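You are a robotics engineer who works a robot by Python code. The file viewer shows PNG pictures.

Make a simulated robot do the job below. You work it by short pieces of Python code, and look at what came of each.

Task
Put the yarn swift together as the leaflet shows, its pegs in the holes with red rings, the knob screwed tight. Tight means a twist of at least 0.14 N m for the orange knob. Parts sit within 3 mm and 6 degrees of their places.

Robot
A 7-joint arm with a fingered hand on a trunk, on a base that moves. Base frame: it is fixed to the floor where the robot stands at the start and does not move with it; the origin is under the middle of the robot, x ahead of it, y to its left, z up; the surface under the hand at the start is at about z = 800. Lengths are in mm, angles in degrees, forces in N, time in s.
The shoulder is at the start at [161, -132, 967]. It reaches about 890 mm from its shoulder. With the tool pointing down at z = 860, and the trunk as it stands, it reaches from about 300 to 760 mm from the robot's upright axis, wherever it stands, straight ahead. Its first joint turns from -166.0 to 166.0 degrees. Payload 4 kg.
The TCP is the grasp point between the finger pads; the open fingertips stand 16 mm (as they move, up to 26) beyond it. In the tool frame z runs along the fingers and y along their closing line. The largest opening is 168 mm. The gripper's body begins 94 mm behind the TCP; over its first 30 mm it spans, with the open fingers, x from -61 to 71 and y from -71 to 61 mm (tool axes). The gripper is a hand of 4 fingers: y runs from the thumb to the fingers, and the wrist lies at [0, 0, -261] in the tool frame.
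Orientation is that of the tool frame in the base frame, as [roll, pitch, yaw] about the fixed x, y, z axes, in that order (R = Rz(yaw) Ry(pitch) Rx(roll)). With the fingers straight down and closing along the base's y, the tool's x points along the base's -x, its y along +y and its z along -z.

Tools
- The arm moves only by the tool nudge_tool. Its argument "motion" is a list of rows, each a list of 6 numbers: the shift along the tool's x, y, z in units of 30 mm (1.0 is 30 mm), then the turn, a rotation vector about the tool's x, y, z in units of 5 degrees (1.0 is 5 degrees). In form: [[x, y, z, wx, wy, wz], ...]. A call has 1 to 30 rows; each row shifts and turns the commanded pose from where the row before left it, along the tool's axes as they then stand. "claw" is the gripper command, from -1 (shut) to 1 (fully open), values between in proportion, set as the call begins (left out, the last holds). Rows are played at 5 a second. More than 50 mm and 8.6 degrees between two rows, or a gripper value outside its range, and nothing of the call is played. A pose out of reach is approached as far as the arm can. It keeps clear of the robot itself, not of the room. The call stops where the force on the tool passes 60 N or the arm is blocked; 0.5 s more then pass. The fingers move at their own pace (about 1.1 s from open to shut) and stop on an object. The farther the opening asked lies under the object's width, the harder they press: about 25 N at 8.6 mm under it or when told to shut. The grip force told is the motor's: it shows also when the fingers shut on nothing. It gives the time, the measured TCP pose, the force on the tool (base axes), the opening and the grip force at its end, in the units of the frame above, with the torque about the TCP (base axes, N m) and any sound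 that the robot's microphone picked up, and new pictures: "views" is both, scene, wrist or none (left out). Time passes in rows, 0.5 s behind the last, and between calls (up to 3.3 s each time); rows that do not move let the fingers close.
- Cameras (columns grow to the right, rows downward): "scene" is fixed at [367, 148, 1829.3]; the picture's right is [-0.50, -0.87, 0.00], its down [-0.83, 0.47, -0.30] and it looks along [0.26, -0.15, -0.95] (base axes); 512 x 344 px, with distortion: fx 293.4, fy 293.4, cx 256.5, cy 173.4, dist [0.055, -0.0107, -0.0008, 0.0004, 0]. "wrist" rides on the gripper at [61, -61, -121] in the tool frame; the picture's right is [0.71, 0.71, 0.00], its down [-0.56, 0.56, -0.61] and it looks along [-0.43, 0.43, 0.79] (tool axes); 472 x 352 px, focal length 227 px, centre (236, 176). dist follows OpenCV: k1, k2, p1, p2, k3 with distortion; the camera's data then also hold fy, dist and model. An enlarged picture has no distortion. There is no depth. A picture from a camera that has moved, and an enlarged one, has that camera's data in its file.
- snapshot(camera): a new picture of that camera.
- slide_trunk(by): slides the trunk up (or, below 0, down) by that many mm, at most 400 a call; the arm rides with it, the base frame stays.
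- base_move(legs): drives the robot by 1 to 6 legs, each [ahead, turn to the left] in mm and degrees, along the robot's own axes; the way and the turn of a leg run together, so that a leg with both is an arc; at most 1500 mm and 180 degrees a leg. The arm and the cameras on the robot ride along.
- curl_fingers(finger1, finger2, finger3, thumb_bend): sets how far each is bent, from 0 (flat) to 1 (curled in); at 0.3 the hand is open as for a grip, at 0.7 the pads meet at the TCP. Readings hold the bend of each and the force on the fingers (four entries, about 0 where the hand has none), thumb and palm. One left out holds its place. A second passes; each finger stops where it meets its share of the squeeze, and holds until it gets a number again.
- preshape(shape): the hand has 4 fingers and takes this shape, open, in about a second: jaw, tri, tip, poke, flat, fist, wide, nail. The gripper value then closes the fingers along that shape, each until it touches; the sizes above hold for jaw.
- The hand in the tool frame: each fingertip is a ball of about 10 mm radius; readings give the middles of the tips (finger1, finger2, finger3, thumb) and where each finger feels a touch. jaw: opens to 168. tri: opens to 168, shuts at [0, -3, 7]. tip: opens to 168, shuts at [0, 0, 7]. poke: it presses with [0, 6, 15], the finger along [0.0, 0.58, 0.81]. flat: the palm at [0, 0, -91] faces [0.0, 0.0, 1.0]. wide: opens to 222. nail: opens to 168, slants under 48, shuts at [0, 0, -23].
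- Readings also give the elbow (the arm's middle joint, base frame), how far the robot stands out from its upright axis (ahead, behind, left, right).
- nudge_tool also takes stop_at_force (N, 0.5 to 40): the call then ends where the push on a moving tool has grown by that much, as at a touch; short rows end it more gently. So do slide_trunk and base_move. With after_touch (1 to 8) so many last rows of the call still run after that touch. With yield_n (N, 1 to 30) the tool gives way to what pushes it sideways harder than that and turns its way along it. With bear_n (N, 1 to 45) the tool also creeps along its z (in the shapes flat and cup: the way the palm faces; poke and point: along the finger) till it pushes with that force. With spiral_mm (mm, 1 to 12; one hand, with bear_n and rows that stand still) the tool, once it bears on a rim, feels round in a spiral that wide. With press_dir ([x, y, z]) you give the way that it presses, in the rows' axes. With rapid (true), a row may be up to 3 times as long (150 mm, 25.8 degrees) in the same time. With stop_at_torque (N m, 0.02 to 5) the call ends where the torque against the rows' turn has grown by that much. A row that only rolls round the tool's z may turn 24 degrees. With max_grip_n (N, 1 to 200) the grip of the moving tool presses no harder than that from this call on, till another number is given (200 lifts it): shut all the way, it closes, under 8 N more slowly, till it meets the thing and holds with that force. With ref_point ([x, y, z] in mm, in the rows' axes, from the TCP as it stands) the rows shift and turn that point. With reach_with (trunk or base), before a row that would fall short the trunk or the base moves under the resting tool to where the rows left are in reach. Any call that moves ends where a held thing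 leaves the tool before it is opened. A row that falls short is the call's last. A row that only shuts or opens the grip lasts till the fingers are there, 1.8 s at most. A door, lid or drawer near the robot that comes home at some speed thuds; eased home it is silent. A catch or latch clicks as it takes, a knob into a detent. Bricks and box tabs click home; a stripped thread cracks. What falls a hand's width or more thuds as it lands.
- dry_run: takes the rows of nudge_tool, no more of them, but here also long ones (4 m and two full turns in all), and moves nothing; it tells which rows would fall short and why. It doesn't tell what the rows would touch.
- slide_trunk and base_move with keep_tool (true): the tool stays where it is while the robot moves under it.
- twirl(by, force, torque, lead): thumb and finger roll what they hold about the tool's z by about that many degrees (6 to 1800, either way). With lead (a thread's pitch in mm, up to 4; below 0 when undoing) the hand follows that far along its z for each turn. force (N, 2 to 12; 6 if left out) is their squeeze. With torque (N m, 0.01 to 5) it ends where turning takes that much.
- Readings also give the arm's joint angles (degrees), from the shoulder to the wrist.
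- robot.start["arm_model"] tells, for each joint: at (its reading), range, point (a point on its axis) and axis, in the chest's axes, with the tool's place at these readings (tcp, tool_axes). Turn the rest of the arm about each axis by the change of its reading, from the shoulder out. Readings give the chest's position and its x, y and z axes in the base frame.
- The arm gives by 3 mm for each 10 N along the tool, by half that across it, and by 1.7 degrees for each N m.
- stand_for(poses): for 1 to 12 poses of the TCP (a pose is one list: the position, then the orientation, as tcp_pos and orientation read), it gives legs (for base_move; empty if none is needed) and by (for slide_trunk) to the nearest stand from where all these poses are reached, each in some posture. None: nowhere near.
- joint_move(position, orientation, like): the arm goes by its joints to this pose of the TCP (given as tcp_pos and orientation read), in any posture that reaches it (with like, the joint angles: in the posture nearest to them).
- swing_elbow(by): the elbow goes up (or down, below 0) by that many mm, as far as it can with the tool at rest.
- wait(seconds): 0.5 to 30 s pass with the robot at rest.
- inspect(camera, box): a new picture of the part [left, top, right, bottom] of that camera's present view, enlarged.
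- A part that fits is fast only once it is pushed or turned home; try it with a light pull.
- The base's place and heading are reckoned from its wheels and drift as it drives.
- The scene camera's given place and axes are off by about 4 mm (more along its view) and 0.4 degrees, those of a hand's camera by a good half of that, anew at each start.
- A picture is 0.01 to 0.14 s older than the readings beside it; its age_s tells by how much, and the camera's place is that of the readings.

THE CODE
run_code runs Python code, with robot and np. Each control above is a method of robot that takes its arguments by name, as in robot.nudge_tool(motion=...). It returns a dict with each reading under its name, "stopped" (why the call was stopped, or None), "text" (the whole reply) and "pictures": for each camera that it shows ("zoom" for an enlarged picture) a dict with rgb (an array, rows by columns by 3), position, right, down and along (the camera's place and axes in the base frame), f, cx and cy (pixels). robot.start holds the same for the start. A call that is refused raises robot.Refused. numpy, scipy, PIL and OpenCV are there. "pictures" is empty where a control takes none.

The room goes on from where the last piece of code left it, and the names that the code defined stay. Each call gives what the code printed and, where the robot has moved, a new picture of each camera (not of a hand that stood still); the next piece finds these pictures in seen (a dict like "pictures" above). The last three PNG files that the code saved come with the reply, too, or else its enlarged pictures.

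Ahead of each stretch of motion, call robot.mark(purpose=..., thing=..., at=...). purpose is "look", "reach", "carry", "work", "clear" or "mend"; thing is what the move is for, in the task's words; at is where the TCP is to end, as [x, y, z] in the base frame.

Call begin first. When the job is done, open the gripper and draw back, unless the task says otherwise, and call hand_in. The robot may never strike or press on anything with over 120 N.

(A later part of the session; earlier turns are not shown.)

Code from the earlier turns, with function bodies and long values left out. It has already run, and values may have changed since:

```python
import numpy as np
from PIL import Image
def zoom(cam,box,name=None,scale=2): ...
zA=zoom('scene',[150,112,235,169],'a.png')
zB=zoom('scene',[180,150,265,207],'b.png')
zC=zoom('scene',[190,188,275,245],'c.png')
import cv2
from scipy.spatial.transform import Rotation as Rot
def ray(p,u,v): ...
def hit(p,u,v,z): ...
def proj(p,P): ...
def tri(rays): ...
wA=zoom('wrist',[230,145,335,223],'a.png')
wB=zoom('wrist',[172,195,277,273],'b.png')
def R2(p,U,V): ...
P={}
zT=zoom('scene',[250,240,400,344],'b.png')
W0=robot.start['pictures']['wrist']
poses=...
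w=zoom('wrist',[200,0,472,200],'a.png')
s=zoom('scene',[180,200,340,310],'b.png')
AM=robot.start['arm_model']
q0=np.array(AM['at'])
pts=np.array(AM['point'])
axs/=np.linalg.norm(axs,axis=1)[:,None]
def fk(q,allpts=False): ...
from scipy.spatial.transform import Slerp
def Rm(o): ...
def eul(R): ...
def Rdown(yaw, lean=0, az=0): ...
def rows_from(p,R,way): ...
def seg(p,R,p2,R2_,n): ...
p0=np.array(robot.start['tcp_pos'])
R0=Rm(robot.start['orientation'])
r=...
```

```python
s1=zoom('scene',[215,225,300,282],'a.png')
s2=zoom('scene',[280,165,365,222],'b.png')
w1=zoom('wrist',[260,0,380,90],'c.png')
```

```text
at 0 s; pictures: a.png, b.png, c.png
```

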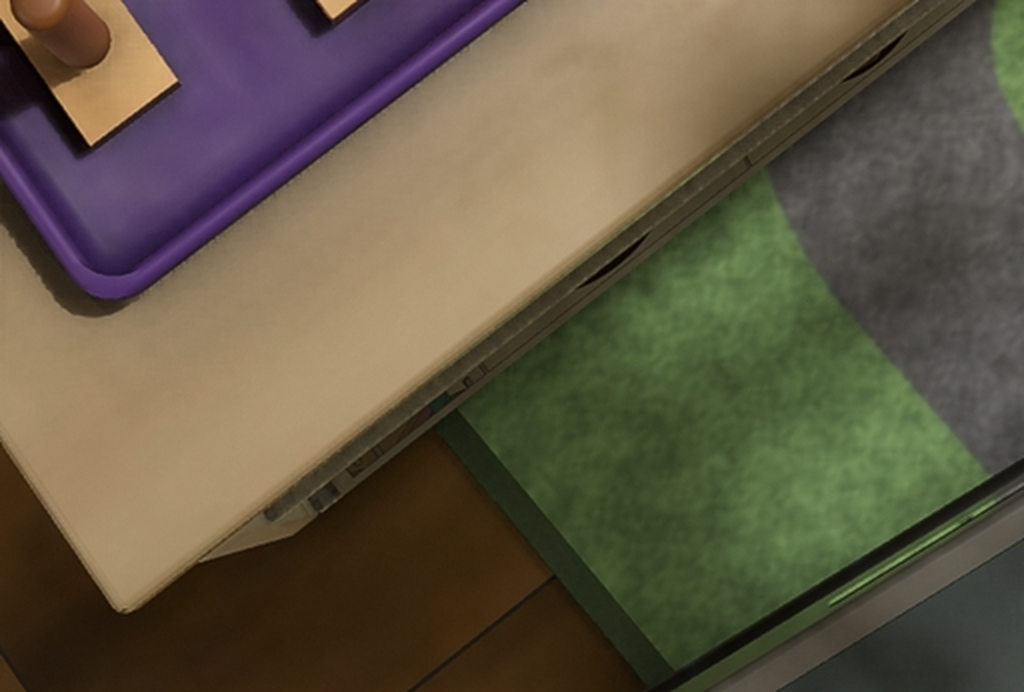

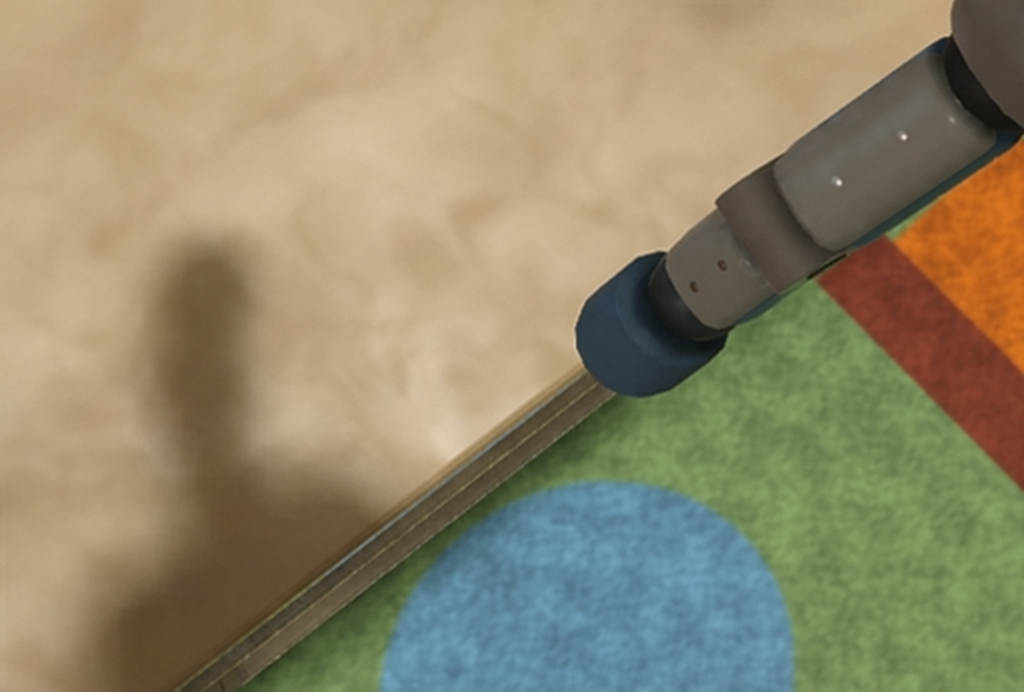

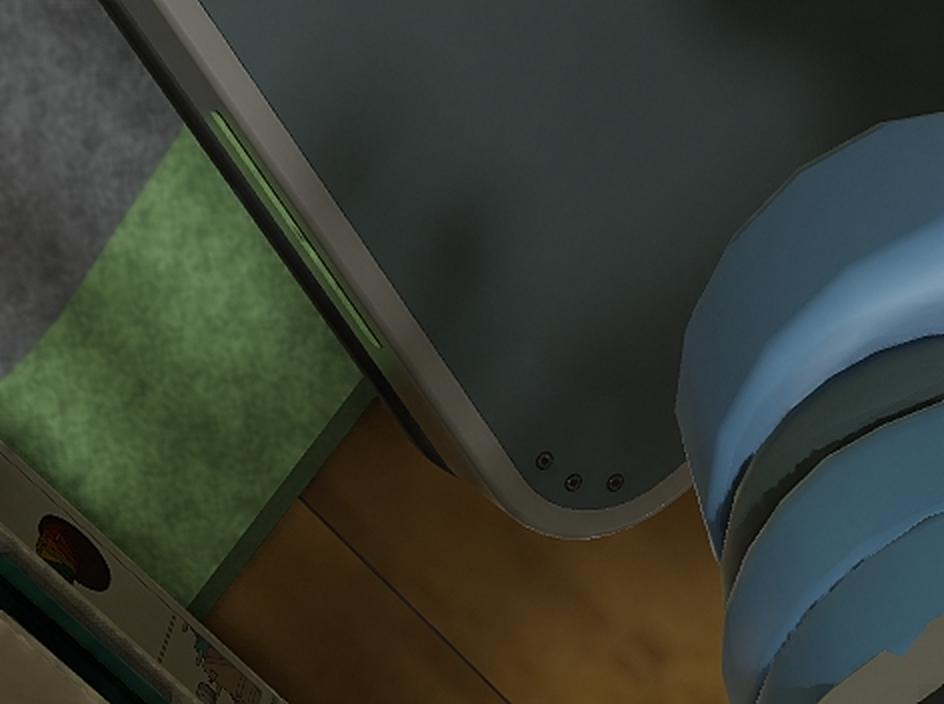

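```python
def H(p,U,V,z): return hit(p,U/2,V/2,z)
print('top edge scene',H(s1,128,612,805),H(s1,500,330,805),H(s1,912,2,805),H(s2,178,688,805),H(s2,580,372,805))
print('low edge scene',[ (z,H(s1,298,533,z),H(s1,975,2,z),H(s2,612,398,z)) for z in (0,100,200)])
print('top edge wrist',H(w,2,165,805),H(w,250,372,805),H(w,495,575,805))
print('low edge wrist',[ (z,H(w1,2,443,z),H(w1,285,702,z)) for z in (0,100,200)])
print('screws',tri([R2(zT,159,341),R2(w1,544,460)]),tri([R2(zT,131,392),R2(w1,615,483)]))
print('strip',tri([R2(s1,832,602),R2(w1,378,346)]))
for z in (50,100,150): print('bumper',z,H(s1,990,472,z),H(s1,675,670,z),H(w1,100,2,z),H(w1,362,376,z))
```

```text
top edge scene [391.4 251.1 805. ] [405.4 125.9 805. ] [425.6 -22.2 805. ] [427.4 -39.4 805. ] [ 447.2 -191.4  805. ]
low edge scene [(0, array([401.4, 242.5,   0. ]), array([ 455.5, -183.9,    0. ]), array([ 490.2, -464.8,   -0. ])), (100, array([399.5, 237.3, 100. ]), array([ 450.7, -165.8,  100. ]), array([ 483.5, -431.3,  100. ])), (200, array([397.6, 232.2, 200. ]), array([ 445.8, -147.7,  200. ]), array([ 476.7, -397.8,  200. ]))]
top edge wrist [ 451.2 -236.9  805. ] [430.9 -65.  805. ] [402.5 170.2 805. ]
low edge wrist [(0, array([435.9,   2.8,   0. ]), array([404. , 262.6,   0. ])), (100, array([429.8, -16.5, 100. ]), array([400.4, 222.6, 100. ])), (200, array([423.7, -35.8, 200. ]), array([396.9, 182.7, 200. ]))]
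screws (array([234.2, 139.1, 294.7]), [0.9381171409724293, 0.9381171409724106]) (array([214.6, 174. , 292.3]), [0.8540372274019818, 0.854037227402081])
strip (array([261.8,  48.7, 266.6]), [0.31046228061122577, 0.31046228061113557])
bumper 50 [259.5 -61.7  50. ] [257.9 115.1  50. ] [ 254.6 -130.2   50. ] [256.6 118.3  50. ]
bumper 100 [262.5 -55.8 100. ] [260.9 116.1 100. ] [ 258.9 -134.7  100. ] [260.8 103.4 100. ]
bumper 150 [265.6 -49.9 150. ] [264. 117. 150.] [ 263.3 -139.3  150. ] [265.1  88.6 150. ]
at 0 s; pictures: none, as the robot has not moved
```

```python
LOG=[]
def show(r,keys=('stopped','clock','tcp_pos','orientation','ft_force','torque','finger_gap','grasp_force','fingertips','finger forces','joint angles')):
    global cur
    cur=r; LOG.append({k:v for k,v in r.items() if k!='pictures'})
    print(r['text'])
    return r
robot.mark(purpose='reach',thing='white spacer (stand within reach of the tray and the base)',at=[566,-119,1138])
r=show(robot.base_move(legs=[[127,7]]))
```

```text
clock: 1.9
tcp_pos: [565.0, -120.9, 1137.3]
orientation: [-179.9, -0.1, -173.2]
ft_force: [-0.2, -0.5, 0.4]
torque: [-0.03, -0.06, -0.03]
finger_gap: 167.8
grasp_force: 0.1
shape: jaw
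bend: [0.3, 0.3, 0.3, 0.3]
finger forces: [0.1, 0.1, 0.0, 0.1, 0.0, 0.0]
fingertips: [[93.0, 0.3, 7.0], [-0.1, 92.6, 6.5], [-93.3, -0.3, 6.5], [-0.4, -92.8, 7.2]]
joint angles: [53.7, -41.8, -7.9, 89.5, 2.5, 98.9, -104.2]
elbow: [297.2, -105.0, 1313.6]
trunk travel left (down, up): [-531.0, 59.0]
robot x, y, heading: [125.3, 9.1, 7.1]
stands out: [525.0, 259.0, 269.0, 287.0]
chest position: [116.5, 16.5, 1051.3]
chest axes: [[0.9925, 0.1225, 0.0062], [-0.1224, 0.9924, -0.0093], [-0.0073, 0.0084, 0.9999]]
at 2 s; pictures: scene, wrist
```

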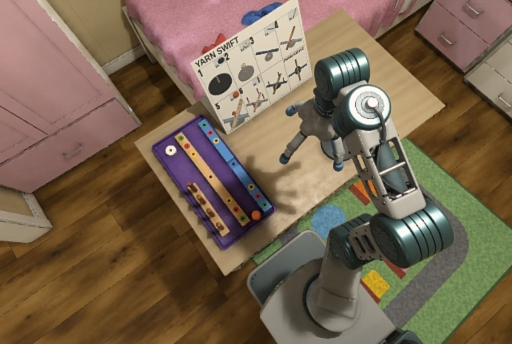

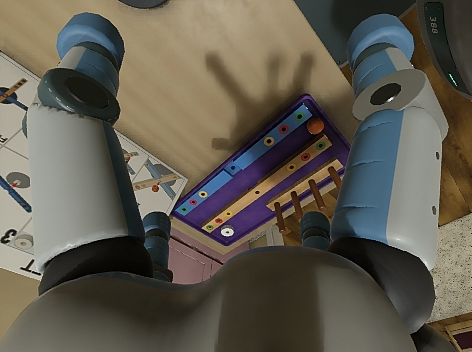

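```python
def zoom_at(cam,Pw,half=None,base=None,name=None,scale=2):
    base=base or robot.snapshot(camera=cam)['pictures'][cam]
    u,v=proj(base,Pw); h,wd=base['rgb'].shape[:2]
    hw=half or wd/12; hh=hw*h/wd
    u=min(max(u,hw),wd-hw); v=min(max(v,hh),h-hh)
    return zoom(cam,[float(u-hw),float(v-hh),float(u+hw),float(v+hh)],name,scale)
def ring_center(p,Pw,col,tol=8.):
    # centre of the coloured ring nearest to where Pw should be seen
    u,v=proj(p,Pw); img=p['rgb'].astype(np.float32)
    h,wd=img.shape[:2]
    depth=(np.array(Pw)-p['position'])@p['along']; s=p['f']/depth
    if not(10*s<u<wd-10*s and 10*s<v<h-10*s): return None
    up=cv2.resize(img,None,fx=3,fy=3,interpolation=cv2.INTER_CUBIC).clip(1,255)
    r,g,b=up[...,0],up[...,1],up[...,2]
    if col=='G': m=(g>1.15*r)&(g>1.15*b)
    elif col=='R': m=(r>1.9*g)&(r>1.7*b)
    else: m=(g>2.4*b)&(g>0.68*r)&(r>g)&(r>90)
    m=cv2.morphologyEx(m.astype(np.uint8),cv2.MORPH_OPEN,np.ones((3,3)))
    cs,_=cv2.findContours(m,cv2.RETR_EXTERNAL,cv2.CHAIN_APPROX_NONE)
    best=None
    for c in cs:
        if len(c)<40: continue
        (x,y),(a,b_),ang=cv2.fitEllipse(c)
        x=(x+.5)/3;y=(y+.5)/3
        if not(15<max(a,b_)/3/s<40): continue
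        if abs(cv2.contourArea(c)/(np.pi*a*b_/4)-1)>0.04: continue
        d=np.hypot(x-u,y-v)/s
        if d<tol*2 and (best is None or d<best[0]): best=(d,x,y,max(a,b_)/3/s)
    return best
OBS=[]   # (name, cam, group, picture, u, v, sigma_px)
rings=[k for k in P if k[1] in 'GRY' and '_' in k]
def add_rings(p,cam,grp,names=None):
    for k in names or rings:
        b=ring_center(p,P[k],k[1])
        if b and not any(o[0]==k and o[1]==cam and o[2]==grp for o in OBS):
            OBS.append((k,cam,grp,p,b[1],b[2],0.4)); print(k,cam,grp,np.round(b,1))
for z in (zA,zB,zC): add_rings(z,'scene',0)
for z in (wA,wB): add_rings(z,'wrist',0)
W1=robot.snapshot(camera='wrist'); print(W1['text']); W1=W1['pictures']['wrist']
v1a=zoom('wrist',[245,98,350,176],'a.png'); v1b=zoom('wrist',[165,180,255,247],'b.png'); v1c=zoom('wrist',[255,155,360,240],'c.png')
for z in (v1a,v1b): add_rings(z,'wrist',1)
print(W1['position'],seen['wrist']['position'])
```

```text
bG_far scene 0 [  4.5 325.7  78.4  21.4]
bR_far scene 0 [  4.5 361.5 125.6  20.9]
bY_far scene 0 [  4.4 397.8 173.5  20. ]
wG_far scene 0 [  3.9 184.9 158.8  21.4]
wR_far scene 0 [  3.9 221.3 206.3  21.6]
wY_far scene 0 [  3.9 258.4 254.7  21.6]
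bY_near scene 0 [  3.4 428.4 223.4  19.5]
bR_near scene 0 [  3.  469.1 277.2  20.4]
wY_near scene 0 [  2.7 294.  306.3  20.9]
bG_near scene 0 [  2.7 450.2 102.7  21. ]
wR_near scene 0 [  2.6 275.4 131.1  21.2]
wG_near scene 0 [  2.3 317.6 186.2  21.1]
bY_near wrist 0 [  3.3  76.5 190.4  19.9]
bR_near wrist 0 [  3.1 124.  146.7  20.6]
bG_near wrist 0 [  2.8 175.   99.8  20.9]
wY_near wrist 0 [  2.9 185.5 268.4  21.6]
wR_near wrist 0 [  2.6 232.4 229.3  21.2]
wG_near wrist 0 [  2.3 282.3 187.4  21.4]
bG_far wrist 0 [  5.   61.3 219.4  21.1]
bR_far wrist 0 [  4.7  91.6 191.6  20.7]
bY_far wrist 0 [  4.6 123.5 162.2  19.9]
wG_far wrist 0 [  4.3 173.  273.7  21. ]
wR_far wrist 0 [  4.1 203.3 248.4  21. ]
wY_far wrist 0 [  3.9 235.2 221.7  21.1]
taken
bY_near wrist 1 [  4.5 107.7 195.6  20.3]
bR_near wrist 1 [  4.5 174.3 142.1  21.3]
bG_near wrist 1 [  4.9 245.7  84.6  22.2]
wY_near wrist 1 [  4.  209.5 312.3  21.9]
wR_near wrist 1 [  4.  272.7 266.1  21.9]
wG_near wrist 1 [  4.3 340.3 216.4  22.2]
bG_far wrist 1 [  5.7  99.8 155.7  21.4]
bR_far wrist 1 [  5.2 148.3 116.8  21. ]
bY_far wrist 1 [  5.1 199.5  75.6  20.3]
wG_far wrist 1 [  4.9 235.6 249.3  21.1]
wR_far wrist 1 [  4.7 282.7 214.7  21.1]
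wY_far wrist 1 [  4.6 332.4 178.3  21.2]
[ 511.4 -188.5 1258.9] [ 511.4 -188.5 1258.9]
at 2 s; pictures: a.png, b.png, c.png
```

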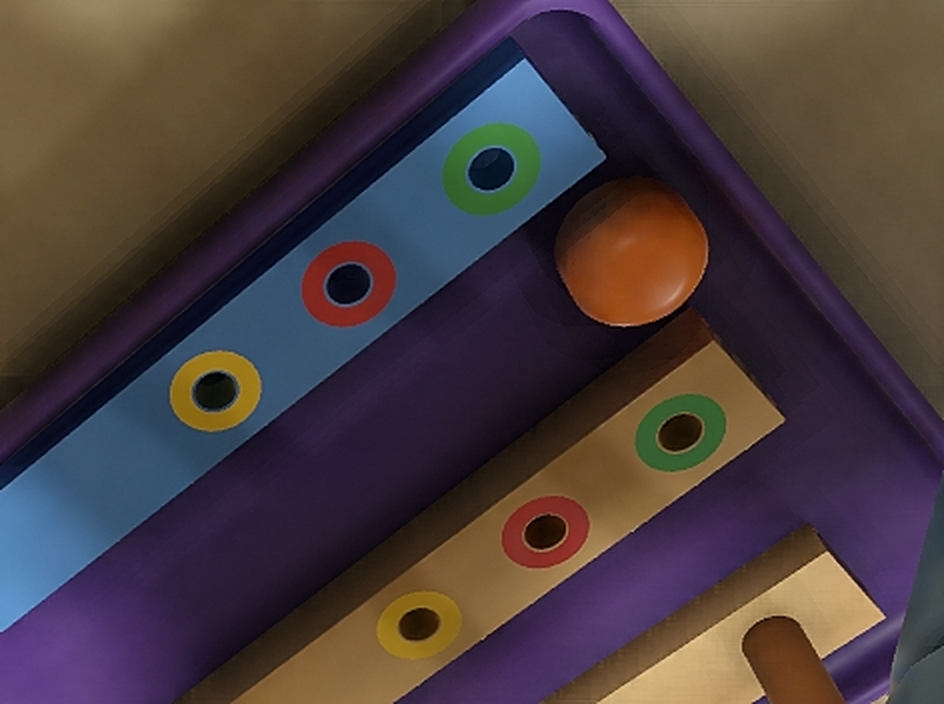

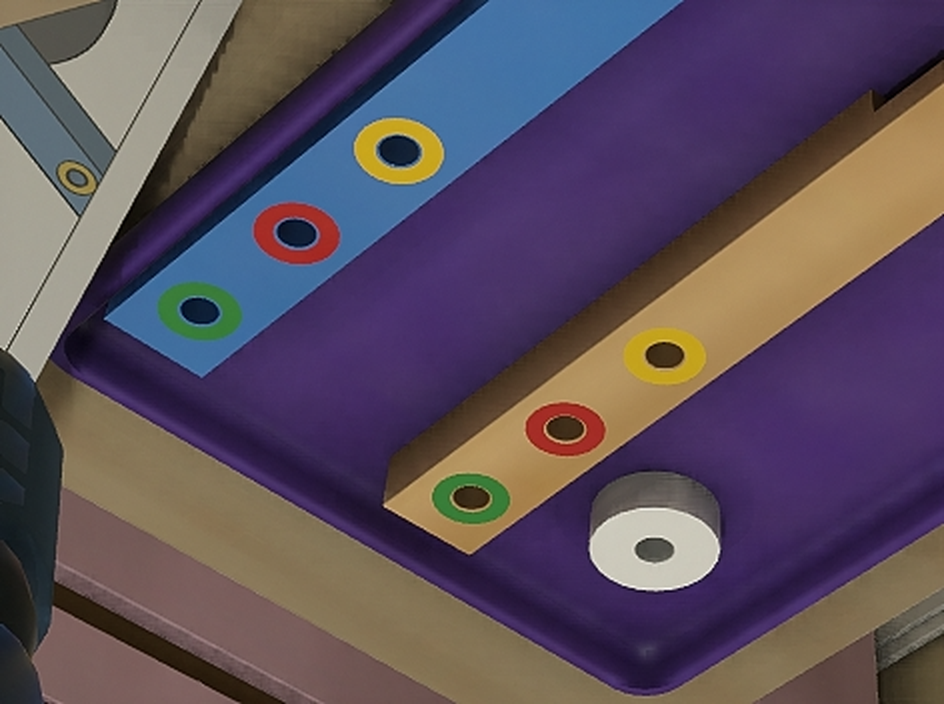

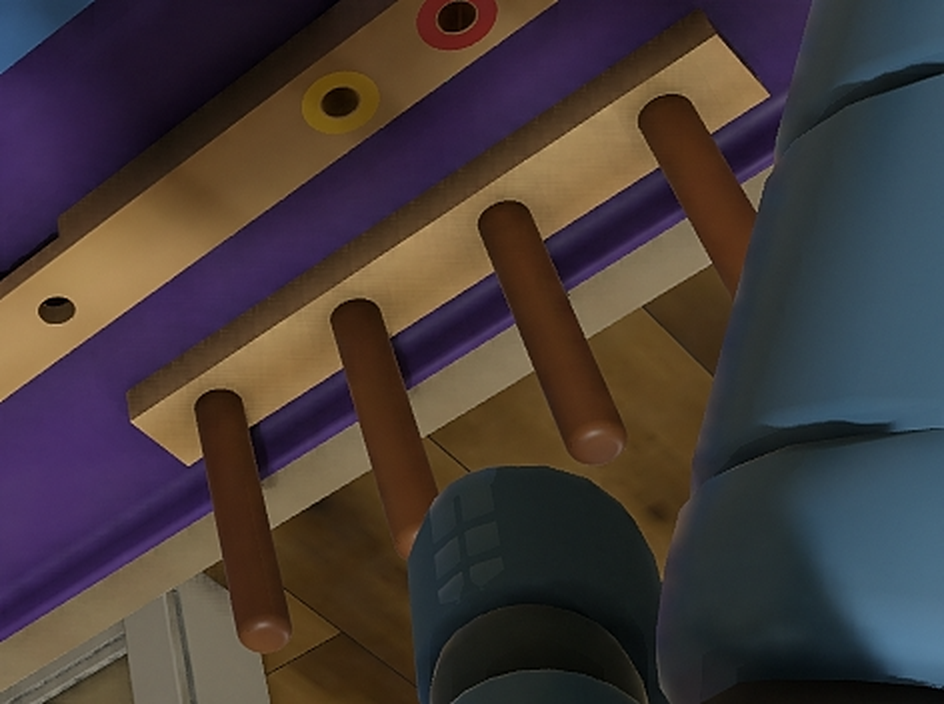

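```python
from scipy.optimize import least_squares
def addobs(k,cam,grp,p,U,V,sig=0.8): OBS.append((k,cam,grp,p,U/2,V/2,sig))
addobs('spacer','scene',0,zA,247,463);addobs('spacer','wrist',0,wB,492,570);addobs('spacer','wrist',1,v1b,654,549.5)
addobs('bC','scene',0,zB,643,171);addobs('bC','wrist',0,wB,444,121)
addobs('wC','scene',0,zB,368,325);addobs('wC','wrist',0,wB,664,278);addobs('wC','wrist',1,v1c,56,310)
def corr(p,x,g=None,drift=None):
    # x: 3 shifts (mm) and 3 turns (deg) in the camera's own axes; g: extra in base axes
    C=np.array([p['right'],p['down'],p['along']],float).T
    u_,_,vt=np.linalg.svd(C); C=u_@vt
    pos=np.array(p['position'],float)+C@x[:3]
    C=C@Rot.from_rotvec(np.radians(x[3:6])).as_matrix()
    if g is not None:
        pos=pos+g[:3]; C=Rot.from_rotvec(np.radians(g[3:])).as_matrix()@C
    if drift is not None:
        D=Rot.from_euler('z',drift[2],degrees=True).as_matrix(); pos=D@pos+[drift[0],drift[1],0]; C=D@C
    q=dict(p); q.update(position=pos,right=C[:,0],down=C[:,1],along=C[:,2]); return q
CAL=dict(scene=np.zeros(6),wrist=np.zeros(6),drift=np.zeros(3),g={})
LEVEL=[rings+['wC']]
def BA(verbose=True,gs=(0.3,0.05)):
    names=sorted({o[0] for o in OBS}); grps=sorted({o[2] for o in OBS if o[1]=='wrist'})
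    x0=np.concatenate([CAL['scene'],CAL['wrist'],CAL['drift']]+[CAL['g'].get(g,np.zeros(6)) for g in grps]+[P[k] for k in names])
    ng=15+6*len(grps)
    def unpack(x): return x[:6],x[6:12],x[12:15],{g:x[15+6*i:21+6*i] for i,g in enumerate(grps)},{k:x[ng+3*i:ng+3*i+3] for i,k in enumerate(names)}
    def res(x):
        sc,wr,dr,G,Q=unpack(x); out=[]; cache={}
        for k,cam,grp,p,u,v,sg in OBS:
            if id(p) not in cache:
                cache[id(p)]=corr(p,sc,None,dr) if cam=='scene' else corr(p,wr,G[grp],dr if grp==0 else None)
            out+=list((proj(cache[id(p)],Q[k])-[u,v])/sg)
        out+=list(sc/[3,3,5,.3,.3,.3])+list(wr/[1.7,1.7,2.5,.2,.2,.2])+list(dr/[2,2,.3])
        for g in grps: out+=list(G[g]/([gs[0]]*3+[gs[1]]*3))
        for L in LEVEL:
            L=[k for k in L if k in Q]; zm=np.mean([Q[k][2] for k in L]); out+=[(Q[k][2]-zm)/0.15 for k in L]
        return np.array(out)
    s_=least_squares(res,x0,loss='soft_l1')
    sc,wr,dr,G,Q=unpack(s_.x); CAL.update(scene=sc,wrist=wr,drift=dr,g=G); P.update(Q)
    sd=np.sqrt(np.diag(np.linalg.pinv(s_.jac.T@s_.jac)))
    if verbose:
        with np.printoptions(precision=2):
            print('cost',round(s_.cost,1),'n',len(s_.fun)); print('scene',sc,sd[:6]);print('wrist',wr,sd[6:12]);print('drift',dr)
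            for g in grps: print('g',g,G[g])
        for i,k in enumerate(names): print(k,Q[k],sd[ng+3*i:ng+3*i+3])
        rr=s_.fun[:2*len(OBS)].reshape(-1,2)
        for o,e in zip(OBS,rr):
            if np.abs(e).max()>2.5: print('  big',o[:3],e)
def C_(p,cam='wrist',grp=None):
    if cam=='scene': return corr(p,CAL['scene'],None,CAL['drift'])
    return corr(p,CAL['wrist'],CAL['g'].get(grp),CAL['drift'] if grp==0 else None)
BA()
for a in 'bw': print([round(np.linalg.norm(P[a+c+'_far']-P[a+c+'_near'])/2,2) for c in 'GRY'])
```

```text
cost 5.3 n 128
scene [-0.23  2.06  0.33 -0.34 -0.54  0.19] [2.79 3.34 4.24 0.21 0.23 0.2 ]
wrist [-0.48  0.11 -0.37 -0.08  0.15  0.06] [1.75 1.68 2.37 0.11 0.18 0.16]
drift [-0.34  1.54  0.01]
g 0 [ 0.01  0.02  0.17  0.03 -0.02 -0.  ]
g 1 [ 0.01 -0.03 -0.16 -0.02  0.02  0.01]
bC [713.6  59.4 814.7] [3.4 3.  4.7]
bG_far [902.   81.2 824.7] [4.7 3.3 4.5]
bG_near [524.8  37.7 824.7] [2.4 2.6 4.5]
bR_far [862.3  76.6 824.7] [4.4 3.2 4.5]
bR_near [564.4  42.3 824.7] [2.5 2.7 4.5]
bY_far [822.6  72.  824.7] [4.  3.1 4.5]
bY_near [604.2  46.9 824.7] [2.7 2.7 4.5]
spacer [874.7 234.1 820.1] [4.7 4.2 4.7]
wC [708.8 153.4 824.7] [3.4 3.4 4.5]
wG_far [897.  180.7 824.7] [4.7 3.8 4.5]
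wG_near [521.1 126.8 824.7] [2.5 3.1 4.5]
wR_far [857.4 175.1 824.7] [4.4 3.7 4.5]
wR_near [560.6 132.5 824.7] [2.6 3.1 4.5]
wY_far [817.7 169.4 824.7] [4.1 3.6 4.5]
wY_near [600.1 138.1 824.7] [2.8 3.2 4.5]
[np.float64(189.87), np.float64(149.91), np.float64(109.92)]
[np.float64(189.87), np.float64(149.9), np.float64(109.93)]
at 2 s; pictures: none, as the robot has not moved
```

```python
from math import comb
def pose(): return np.array(cur['tcp_pos'],float),Rm(cur['orientation'])
def claw(gap): return float(np.clip(gap/84-1,-1,1))
def curve(ctrl,R_a,R_b,v=42,wmax=7.5,nmin=3,rspan=(0,1),ramp=3):
    ctrl=np.array(ctrl,float); n=len(ctrl)-1; t=np.linspace(0,1,400)
    B=sum(comb(n,i)*(t**i*(1-t)**(n-i))[:,None]*ctrl[i] for i in range(n+1))
    s_=np.r_[0,np.cumsum(np.linalg.norm(np.diff(B,axis=0),axis=1))]; L=s_[-1]
    rv=Rot.from_matrix(R_b@R_a.T).as_rotvec(); A=np.degrees(np.linalg.norm(rv))
    for N in range(nmin,200):
        k=np.arange(N); wgt=np.minimum(1,np.minimum(k+0.8,N-k-0.4)/ramp); f=np.cumsum(wgt)/wgt.sum()
        g=np.clip((f-rspan[0])/(rspan[1]-rspan[0]),0,1)
        if np.diff(np.r_[0,f]).max()*L<=v and np.diff(np.r_[0,g]).max()*A<=wmax: break
    way=[]
    for fi,gi in zip(f,g):
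        p=np.array([np.interp(fi*L,s_,B[:,j]) for j in range(3)]) if L>1e-6 else ctrl[-1]
        way.append((p,Rot.from_rotvec(rv*gi).as_matrix()@R_a))
    return way
def plan(via,R_b,**kw):
    p,R=pose(); return curve([p]+list(via),R,R_b,**kw)
def play(way,**kw):
    p,R=pose(); rows=rows_from(p,R,way); assert len(rows)<=30,len(rows)
    return show(robot.nudge_tool(motion=rows,**kw))
def dry(way):
    p,R=pose(); print(len(way),robot.dry_run(motion=rows_from(p,R,way))['text'])
sp=P['spacer'].copy()
for lean in (3,4,5):
    Rs=Rdown(-37,lean,17)
    g=np.array([sp[0],sp[1],815.5])-Rs[:,2]*14.5
    pre=g+[-14,-4,55]
    way=plan([[700,100,1100],[850,228,1060],pre],Rs)
    way2=curve([pre,g+[0,0,25],g],Rs,Rs,v=15)
    print(lean,g); dry(way+way2)
print(np.array([w_[0] for w_ in way]))
```

```text
3 [874.  233.9 830. ]
24 every row is in reach
fingertips at the last pose, as now bent (base frame): [[798.0, 291.0, 819.0], [928.0, 309.0, 826.0], [947.0, 179.0, 825.0], [817.0, 160.0, 818.0]]
4 [873.8 233.8 830. ]
24 every row is in reach
fingertips at the last pose, as now bent (base frame): [[799.0, 291.0, 818.0], [928.0, 309.0, 827.0], [947.0, 179.0, 826.0], [817.0, 160.0, 817.0]]
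5 [873.5 233.8 829.9]
24 every row is in reach
fingertips at the last pose, as now bent (base frame): [[798.0, 290.0, 817.0], [928.0, 309.0, 829.0], [947.0, 179.0, 827.0], [817.0, 160.0, 815.0]]
[[ 570.5 -112.  1135.8]
 [ 583.   -92.1 1132.3]
 [ 603.1  -61.5 1126.7]
 [ 625.2  -29.3 1120.2]
 [ 648.1    2.3 1113. ]
 [ 671.5   33.2 1105. ]
 [ 695.6   63.3 1095.7]
 [ 720.    92.5 1084.8]
 [ 744.7  120.6 1071.8]
 [ 769.3  147.3 1055.9]
 [ 793.3  171.9 1036.2]
 [ 815.6  193.5 1011.7]
 [ 834.8  210.9  981.7]
 [ 849.   222.7  946.8]
 [ 856.5  228.2  913.8]
 [ 859.   229.6  892.9]
 [ 859.5  229.8  884.9]]
at 2 s; pictures: scene, wrist
```

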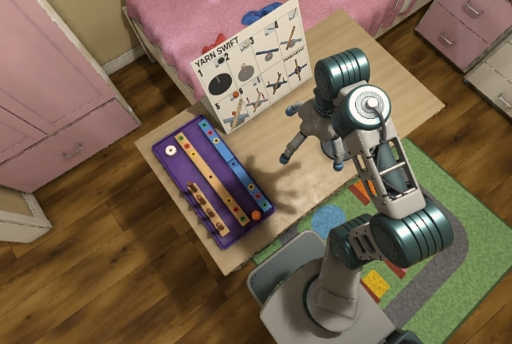

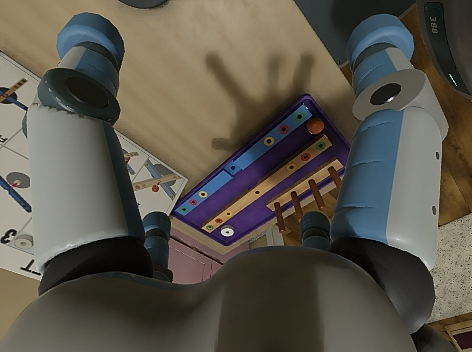

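```python
Rs=Rdown(-37,4.5,17)
g=np.array([sp[0],sp[1],815.5])-Rs[:,2]*14.5
pre=g+[-14,-4,50]
robot.mark(purpose='reach',thing='white spacer',at=[float(x) for x in g])
r=play(plan([[700,100,1100],[850,228,1060],pre],Rs),claw=claw(52),views='wrist')
print(pre,eul(Rs))
W2=r['pictures']['wrist']
v2a=zoom_at('wrist',P['spacer'],half=60,base=W2,name='a.png')
```

```text
clock: 5.7
tcp_pos: [854.4, 230.7, 882.2]
orientation: [176.3, 3.2, 143.3]
ft_force: [-0.6, -0.4, -0.3]
torque: [-0.01, -0.01, 0.03]
finger_gap: 52.4
grasp_force: 0.0
shape: jaw
bend: [0.58, 0.58, 0.58, 0.58]
finger forces: [0.0, 0.1, 0.1, 0.1, 0.0, 0.0]
fingertips: [[36.0, -0.1, 6.3], [1.3, 36.2, 6.7], [-35.3, -0.1, 7.4], [-0.2, -34.6, 6.9]]
joint angles: [14.5, -34.0, 75.6, 10.5, 21.0, 89.3, -47.8]
elbow: [584.2, 110.1, 1080.4]
joints allow a turn about the tool's z of: [250.0, -140.0]
trunk travel left (down, up): [-531.0, 59.0]
robot x, y, heading: [125.2, 9.1, 7.2]
stands out: [815.0, 259.0, 270.0, 268.0]
chest position: [113.7, 20.1, 1050.7]
chest axes: [[0.9924, 0.123, 0.0093], [-0.1228, 0.9923, -0.0142], [-0.0109, 0.013, 0.9999]]
[859.6 229.8 880. ] [176.4   2.6 142.9]
at 6 s; pictures: scene, wrist, a.png
```

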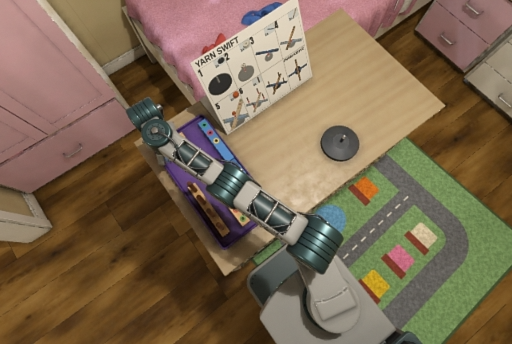

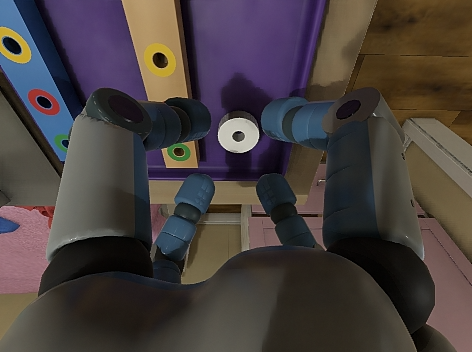

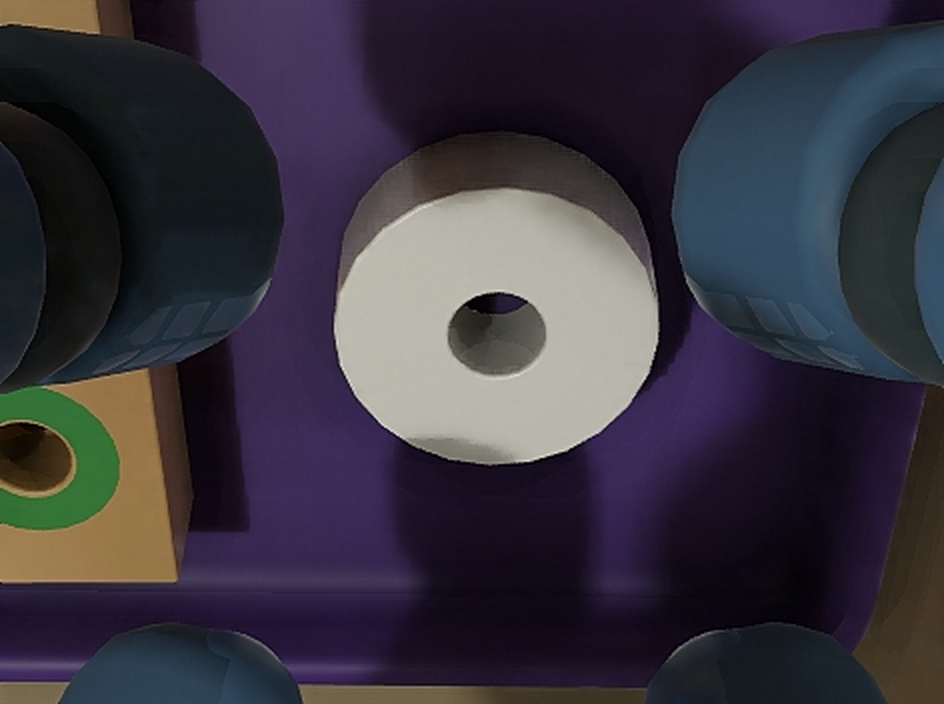

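```python
addobs('spacer','wrist',2,v2a,497,333.5,1.0)
v2b=zoom('wrist',[0,15,110,125]); v2c=zoom('wrist',[110,20,230,180])
for z in (v2b,v2c): add_rings(z,'wrist',2)
BA()
sD=zoom('scene',[298,115,383,172],'b.png')
im=Image.fromarray(sD['rgb'][100:200,215:315]).resize((900,900),Image.BICUBIC); im.save('c.png')
```

```text
bR_far wrist 2 [  4.3 140.2 278.8  28. ]
wG_far wrist 2 [  4.  255.8 290.7  21.9]
wY_far wrist 2 [  3.7 213.9  88.1  24.8]
cost 6.9 n 142
scene [-1.07  3.61 -1.16 -0.36 -0.66  0.06] [2.84 3.75 3.09 0.21 0.16 0.15]
wrist [ 0.33  0.47  0.99 -0.04  0.24 -0.08] [1.48 1.67 2.12 0.07 0.11 0.12]
drift [-1.29  0.88  0.01]
g 0 [-0.01 -0.    0.13  0.03 -0.01 -0.  ]
g 1 [-0.03 -0.02 -0.28 -0.03  0.03  0.01]
g 2 [ 0.05  0.    0.09 -0.01 -0.01 -0.  ]
bC [713.6  62.4 811.1] [1.6 1.4 2.5]
bG_far [902.9  84.7 821.2] [1.4 1.2 2.3]
bG_near [524.   40.  821.2] [1.7 1.6 2.3]
bR_far [863.   80.1 821.2] [1.4 1.3 2.3]
bR_near [563.8  44.7 821.2] [1.7 1.6 2.3]
bY_far [823.1  75.3 821.2] [1.4 1.3 2.3]
bY_near [603.7  49.5 821.2] [1.6 1.5 2.3]
spacer [875.1 238.3 816.5] [1.7 1.5 2.4]
wC [708.5 156.7 821.1] [1.6 1.5 2.3]
wG_far [897.5 184.8 821.1] [1.5 1.4 2.3]
wG_near [520.  129.6 821.2] [1.8 1.7 2.3]
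wR_far [857.7 178.9 821.2] [1.5 1.4 2.3]
wR_near [559.7 135.3 821.2] [1.8 1.7 2.3]
wY_far [817.9 173.1 821.2] [1.5 1.4 2.3]
wY_near [599.4 141.1 821.1] [1.7 1.6 2.3]
at 6 s; pictures: b.png, c.png
```

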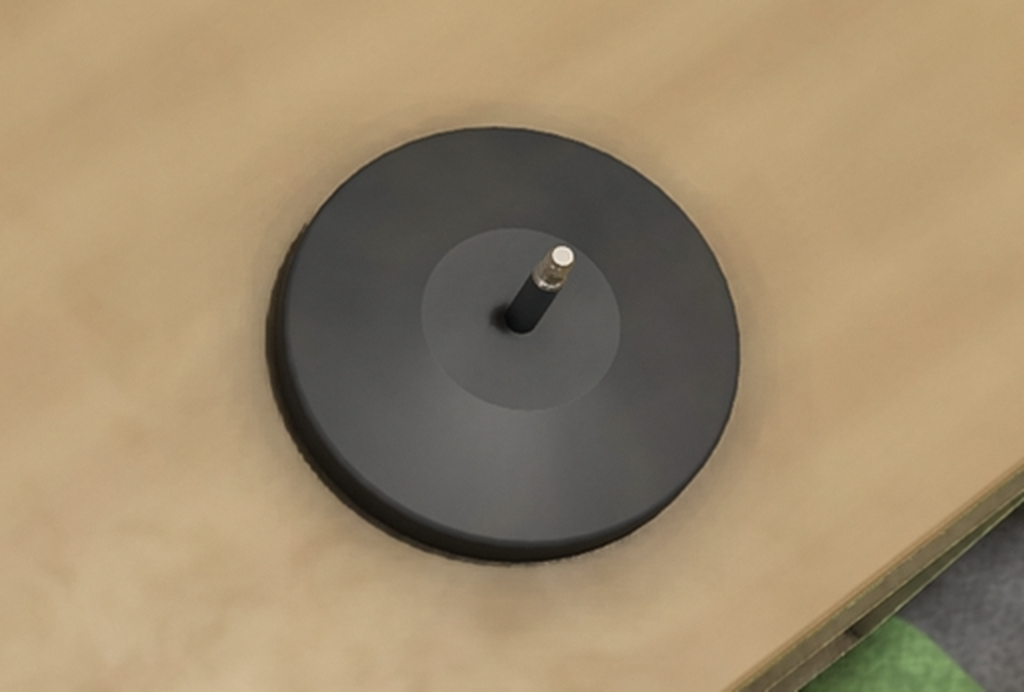

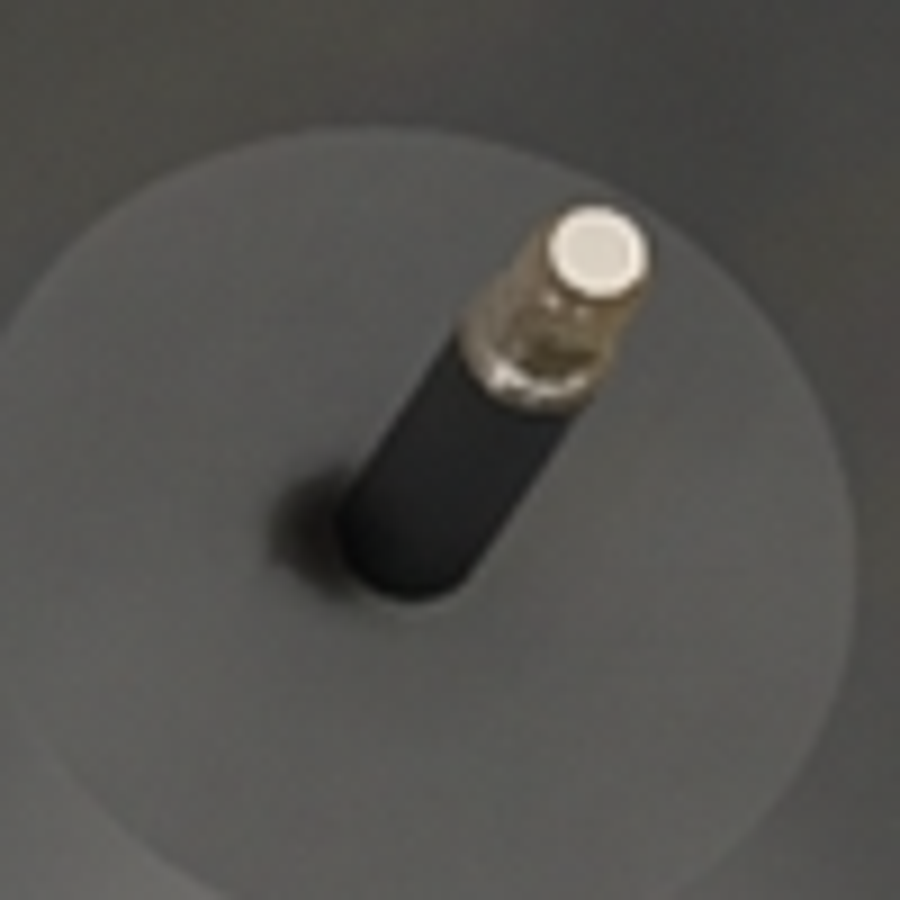

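```python
c=C_(v2a,'wrist',2); zt=P['spacer'][2]
a,b,t_,bt=[H(c,U,V,zt) for U,V in ((334.5,328),(659,322),(497,187),(497,464))]
print(a,b,t_,bt,np.linalg.norm(a-b),np.linalg.norm(t_-bt),(t_+bt)/2)
print('hole',np.linalg.norm(H(c,448,333,zt)-H(c,546,333,zt)))
def zdrop(c,U,V,xy):
    o,d=R2(c,U,V); s_=((np.array(xy[:2])-o[:2])@d[:2])/(d[:2]@d[:2]); return o+d*s_
print('floor',zdrop(c,497,131.5,t_))
cw=H(c,176,581,P['wG_far'][2]); print('wood corner',cw,zdrop(c,193,494,cw))
cs=C_(sD,'scene')
for z in (815,818,821,824):
    b0=H(cs,521,319,z); print(z,b0,zdrop(cs,562.5,256,b0), np.linalg.norm(H(cs,422,310,z)-H(cs,620,328,z)))
for lean in (4.5,6):
    Rs_=Rdown(-37,lean,17)
    g=np.array([P['spacer'][0],P['spacer'][1],813])-Rs_[:,2]*7
    way=plan([g+[0,0,35],g],Rs_,v=15); dry(way)
```

```text
[877.1 219.4 816.5] [870.8 256.6 816.5] [856.5 235.3 816.5] [893.8 241.2 816.5] 37.7396021708649 37.791743125512255 [875.1 238.3 816.5]
hole 11.438773719992604
floor [856.4 235.5 803.5]
wood corner [914.6 203.  821.1] [914.6 203.2 803.1]
815 [ 591.5 -325.9  815. ] [ 591.5 -325.9  861.6] 60.29168786751611
818 [ 590.8 -324.5  818. ] [ 590.8 -324.5  864.4] 60.11336635870637
821 [ 590.1 -323.1  821. ] [ 590.2 -323.1  867.3] 59.93504484989669
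824 [ 589.5 -321.7  824. ] [ 589.5 -321.7  870.1] 59.75672334108697
8 every row is in reach
fingertips at the last pose, as now bent (base frame): [[850.0, 260.0, 809.0], [900.0, 267.0, 812.0], [907.0, 216.0, 811.0], [857.0, 210.0, 808.0]]
8 every row is in reach
fingertips at the last pose, as now bent (base frame): [[850.0, 260.0, 809.0], [900.0, 267.0, 813.0], [907.0, 216.0, 812.0], [857.0, 211.0, 807.0]]
at 6 s; pictures: scene, wrist
```

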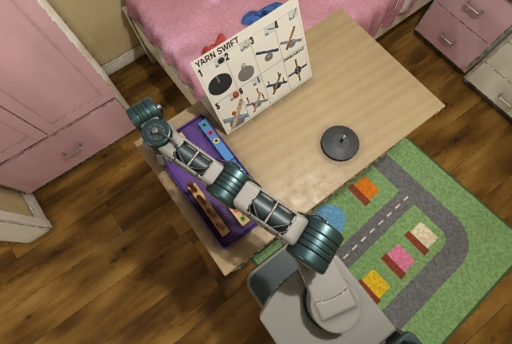

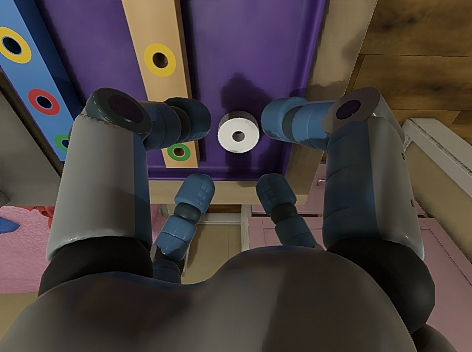

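```python
cmd=(pre.copy(),Rs.copy())
def plan(via,R_b,**kw):
    p,R=cmd; return curve([p]+list(via),R,R_b,**kw)
def play(way,extra=0,**kw):
    global cmd
    p,R=cmd; rows=rows_from(p,R,way)+[[0.]*6]*extra; assert len(rows)<=30,len(rows)
    r=robot.nudge_tool(motion=rows,**kw); brief(r)
    cmd=(np.array(way[-1][0],float),way[-1][1]) if not r['stopped'] else pose()
    pm,Rq=pose(); print('meas-cmd',pm-cmd[0],np.round(Rot.from_matrix(Rq@cmd[1].T).as_rotvec(degrees=True),2).tolist())
    return r
def brief(r):
    global cur
    cur=r; LOG.append({k:v for k,v in r.items() if k!='pictures'})
    skip=('trunk travel','robot x','stands out','chest axes','elbow','shape','bend')
    print('\n'.join(l for l in r['text'].split('\n') if not l.startswith(skip)))
    return r
def dry(way):
    p,R=cmd; print(len(way),robot.dry_run(motion=rows_from(p,R,way))['text'])
print(robot.dry_run(motion=[[0]*6])['text'])
print([cmd[0]+cmd[1]@np.array(t) for t in cur['fingertips']])
Rs=Rdown(-37,5,17)
g=np.array([P['spacer'][0],P['spacer'][1],815.5])-Rs[:,2]*7
robot.mark(purpose='reach',thing='white spacer',at=[float(x) for x in g])
r=play(plan([g+[-2,0,38],g+[0,0,20]],Rs,v=14),views='wrist')
W3=r['pictures']['wrist']
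v3a=zoom_at('wrist',P['spacer'],half=75,base=W3,name='a.png')
```

```text
every row is in reach
fingertips at the last pose, as now bent (base frame): [[830.0, 252.0, 871.0], [880.0, 259.0, 875.0], [887.0, 209.0, 874.0], [838.0, 203.0, 870.0]]
[array([831.4, 251.5, 872. ]), array([880.8, 259.6, 875.5]), array([888.3, 208.6, 874.2]), array([839.6, 202.2, 870.9])]
clock: 7.2
tcp_pos: [872.0, 239.9, 843.8]
orientation: [176.2, 3.7, 142.9]
ft_force: [0.1, 0.6, 0.1]
torque: [0.01, 0.01, 0.06]
finger_gap: 52.4
grasp_force: 0.1
finger forces: [0.0, 0.1, 0.0, 0.1, 0.0, 0.1]
fingertips: [[36.0, -0.1, 6.3], [1.3, 36.2, 6.7], [-35.3, -0.1, 7.4], [-0.2, -34.6, 6.9]]
joint angles: [4.5, -20.5, 83.1, 3.9, 12.5, 88.1, -42.4]
joints allow a turn about the tool's z of: [240.0, -140.0]
chest position: [113.7, 19.9, 1050.7]
meas-cmd [-2.5  1.8  1.3] [-0.66, -0.46, -0.01]
at 7 s; pictures: scene, wrist, a.png
```

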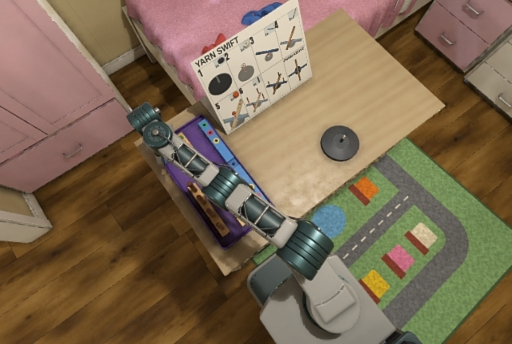

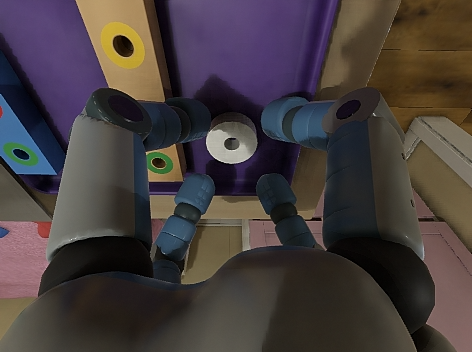

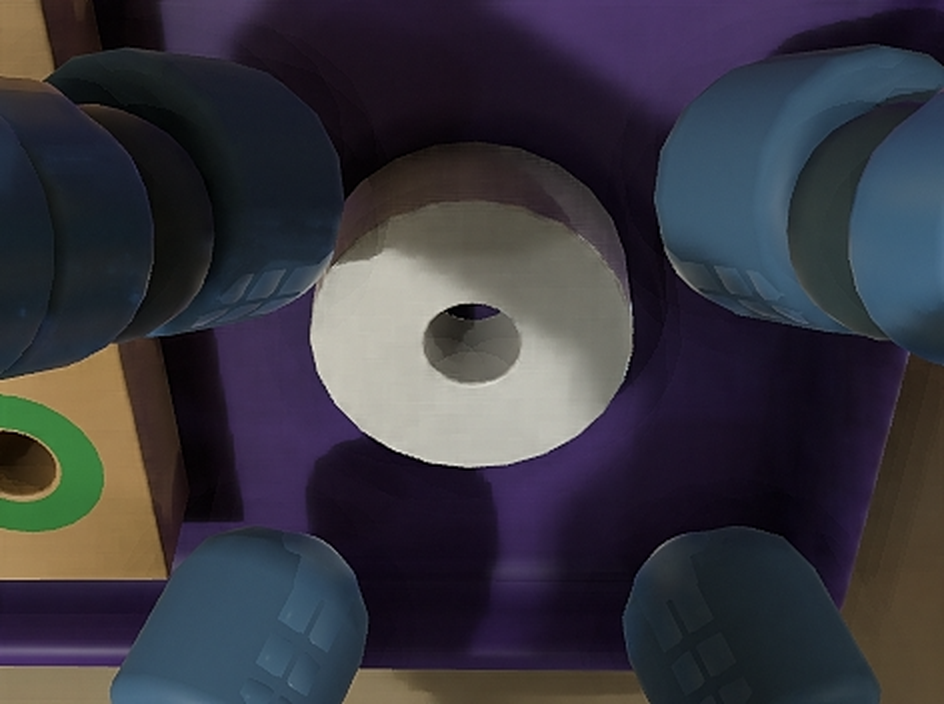

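```python
addobs('spacer','wrist',3,v3a,473,343.5,1.0)
v3b=zoom('wrist',[0,110,100,185]); v3c=zoom('wrist',[80,10,210,190])
for z in (v3b,v3c): add_rings(z,'wrist',3)
BA()
c=C_(v3a,'wrist',3); zt=P['spacer'][2]
a,b,t_,bt=[H(c,U,V,zt) for U,V in ((310,328),(633,328),(473,200),(473,467))]
print(np.linalg.norm(a-b),np.linalg.norm(t_-bt),(t_+bt)/2,(a+b)/2, zdrop(c,473,142,t_))
```

```text
bG_far wrist 3 [  2.4  97.6 207.1  28.6]
wG_far wrist 3 [  1.2 263.9 299.4  22. ]
wY_far wrist 3 [  2.2 192.4  69.3  27.4]
cost 10.9 n 156
scene [-0.96  3.47 -1.1  -0.38 -0.69  0.03] [2.79 3.62 3.11 0.2  0.16 0.15]
wrist [ 0.22  0.5   1.34 -0.05  0.28 -0.1 ] [1.43 1.67 2.22 0.07 0.11 0.12]
drift [-1.26  0.76  0.02]
g 0 [-0.01 -0.    0.13  0.03 -0.02 -0.  ]
g 1 [-0.02 -0.01 -0.27 -0.03  0.02  0.02]
g 2 [-0.21  0.36  0.13  0.01  0.01  0.01]
g 3 [ 0.33 -0.37 -0.04 -0.01 -0.01 -0.02]
bC [713.6  62.8 811. ] [1.6 1.4 2.5]
bG_far [902.9  85.3 821.1] [1.4 1.2 2.3]
bG_near [524.   40.3 821.1] [1.7 1.6 2.3]
bR_far [863.   80.7 821. ] [1.4 1.3 2.3]
bR_near [563.9  45.1 821. ] [1.7 1.6 2.3]
bY_far [823.1  75.9 821.1] [1.4 1.3 2.3]
bY_near [603.8  49.8 821. ] [1.6 1.5 2.3]
spacer [875.  238.9 816.4] [1.7 1.4 2.4]
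wC [708.5 157.2 821. ] [1.7 1.5 2.3]
wG_far [897.5 185.4 821. ] [1.5 1.4 2.3]
wG_near [520.  129.9 821.1] [1.8 1.7 2.3]
wR_far [857.7 179.5 821. ] [1.6 1.4 2.3]
wR_near [559.7 135.7 821.1] [1.8 1.6 2.3]
wY_far [817.9 173.6 821.1] [1.6 1.4 2.3]
wY_near [599.4 141.4 821. ] [1.7 1.6 2.3]
37.6238634582374 37.83312939980505 [875.2 239.  816.4] [873.  238.5 816.4] [856.5 236.4 803.3]
at 7 s; pictures: 068_zoom.png, 069_zoom.png
```

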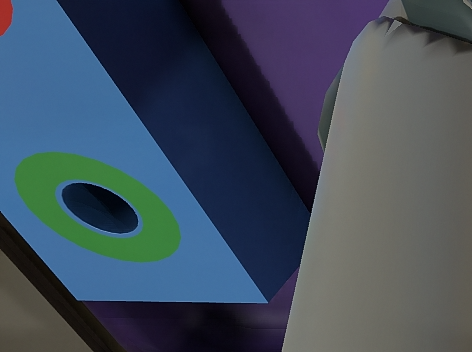

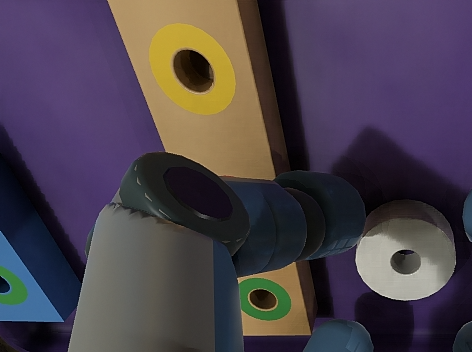

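```python
def offs():
    pm,Rq=pose(); return pm-cmd[0], Rq@cmd[1].T
def to_cmd(way):
    dp,dR=offs(); return [(np.array(p)-dp,dR.T@R) for p,R in way]
pm,Rq=pose()
g=np.array([875.0,238.9,816.0])-Rq[:,2]*7
way=[(g+d,Rq) for d in ([-1.2,.6,17],[0,0,12],[0,0,7.5],[0,0,4],[0,0,2.5],[0,0,1.2],[0,0,0],[0,0,-1],[0,0,-2])]
r=play(to_cmd(way),stop_at_force=2.5,views='wrist')
```

```text
clock: 9.2
tcp_pos: [872.7, 237.7, 826.6]
orientation: [175.9, 3.3, 142.9]
ft_force: [0.5, -0.5, 2.5]
torque: [-0.05, 0.07, -0.05]
finger_gap: 52.9
grasp_force: 0.2
finger forces: [0.1, 0.0, 0.1, 0.1, 2.2, 0.0]
fingertips: [[36.0, -0.1, 6.3], [1.3, 36.2, 6.7], [-35.3, -0.1, 7.4], [-0.3, -33.9, 6.1]]
touch: [-, -, -, [6.4, -35.9, 16.7]]
joint angles: [9.8, -25.0, 83.2, 9.8, -1.0, 82.1, -29.7]
joints allow a turn about the tool's z of: [220.0, -140.0]
chest position: [113.7, 21.7, 1064.3]
stopped in row 7: the force on the tool changed by as much as was asked; the commanded pose now lies on the row's line, as far along as the tool got
meas-cmd [0. 0. 0.] [0.0, 0.0, 0.0]
at 9 s; pictures: scene, wrist
```

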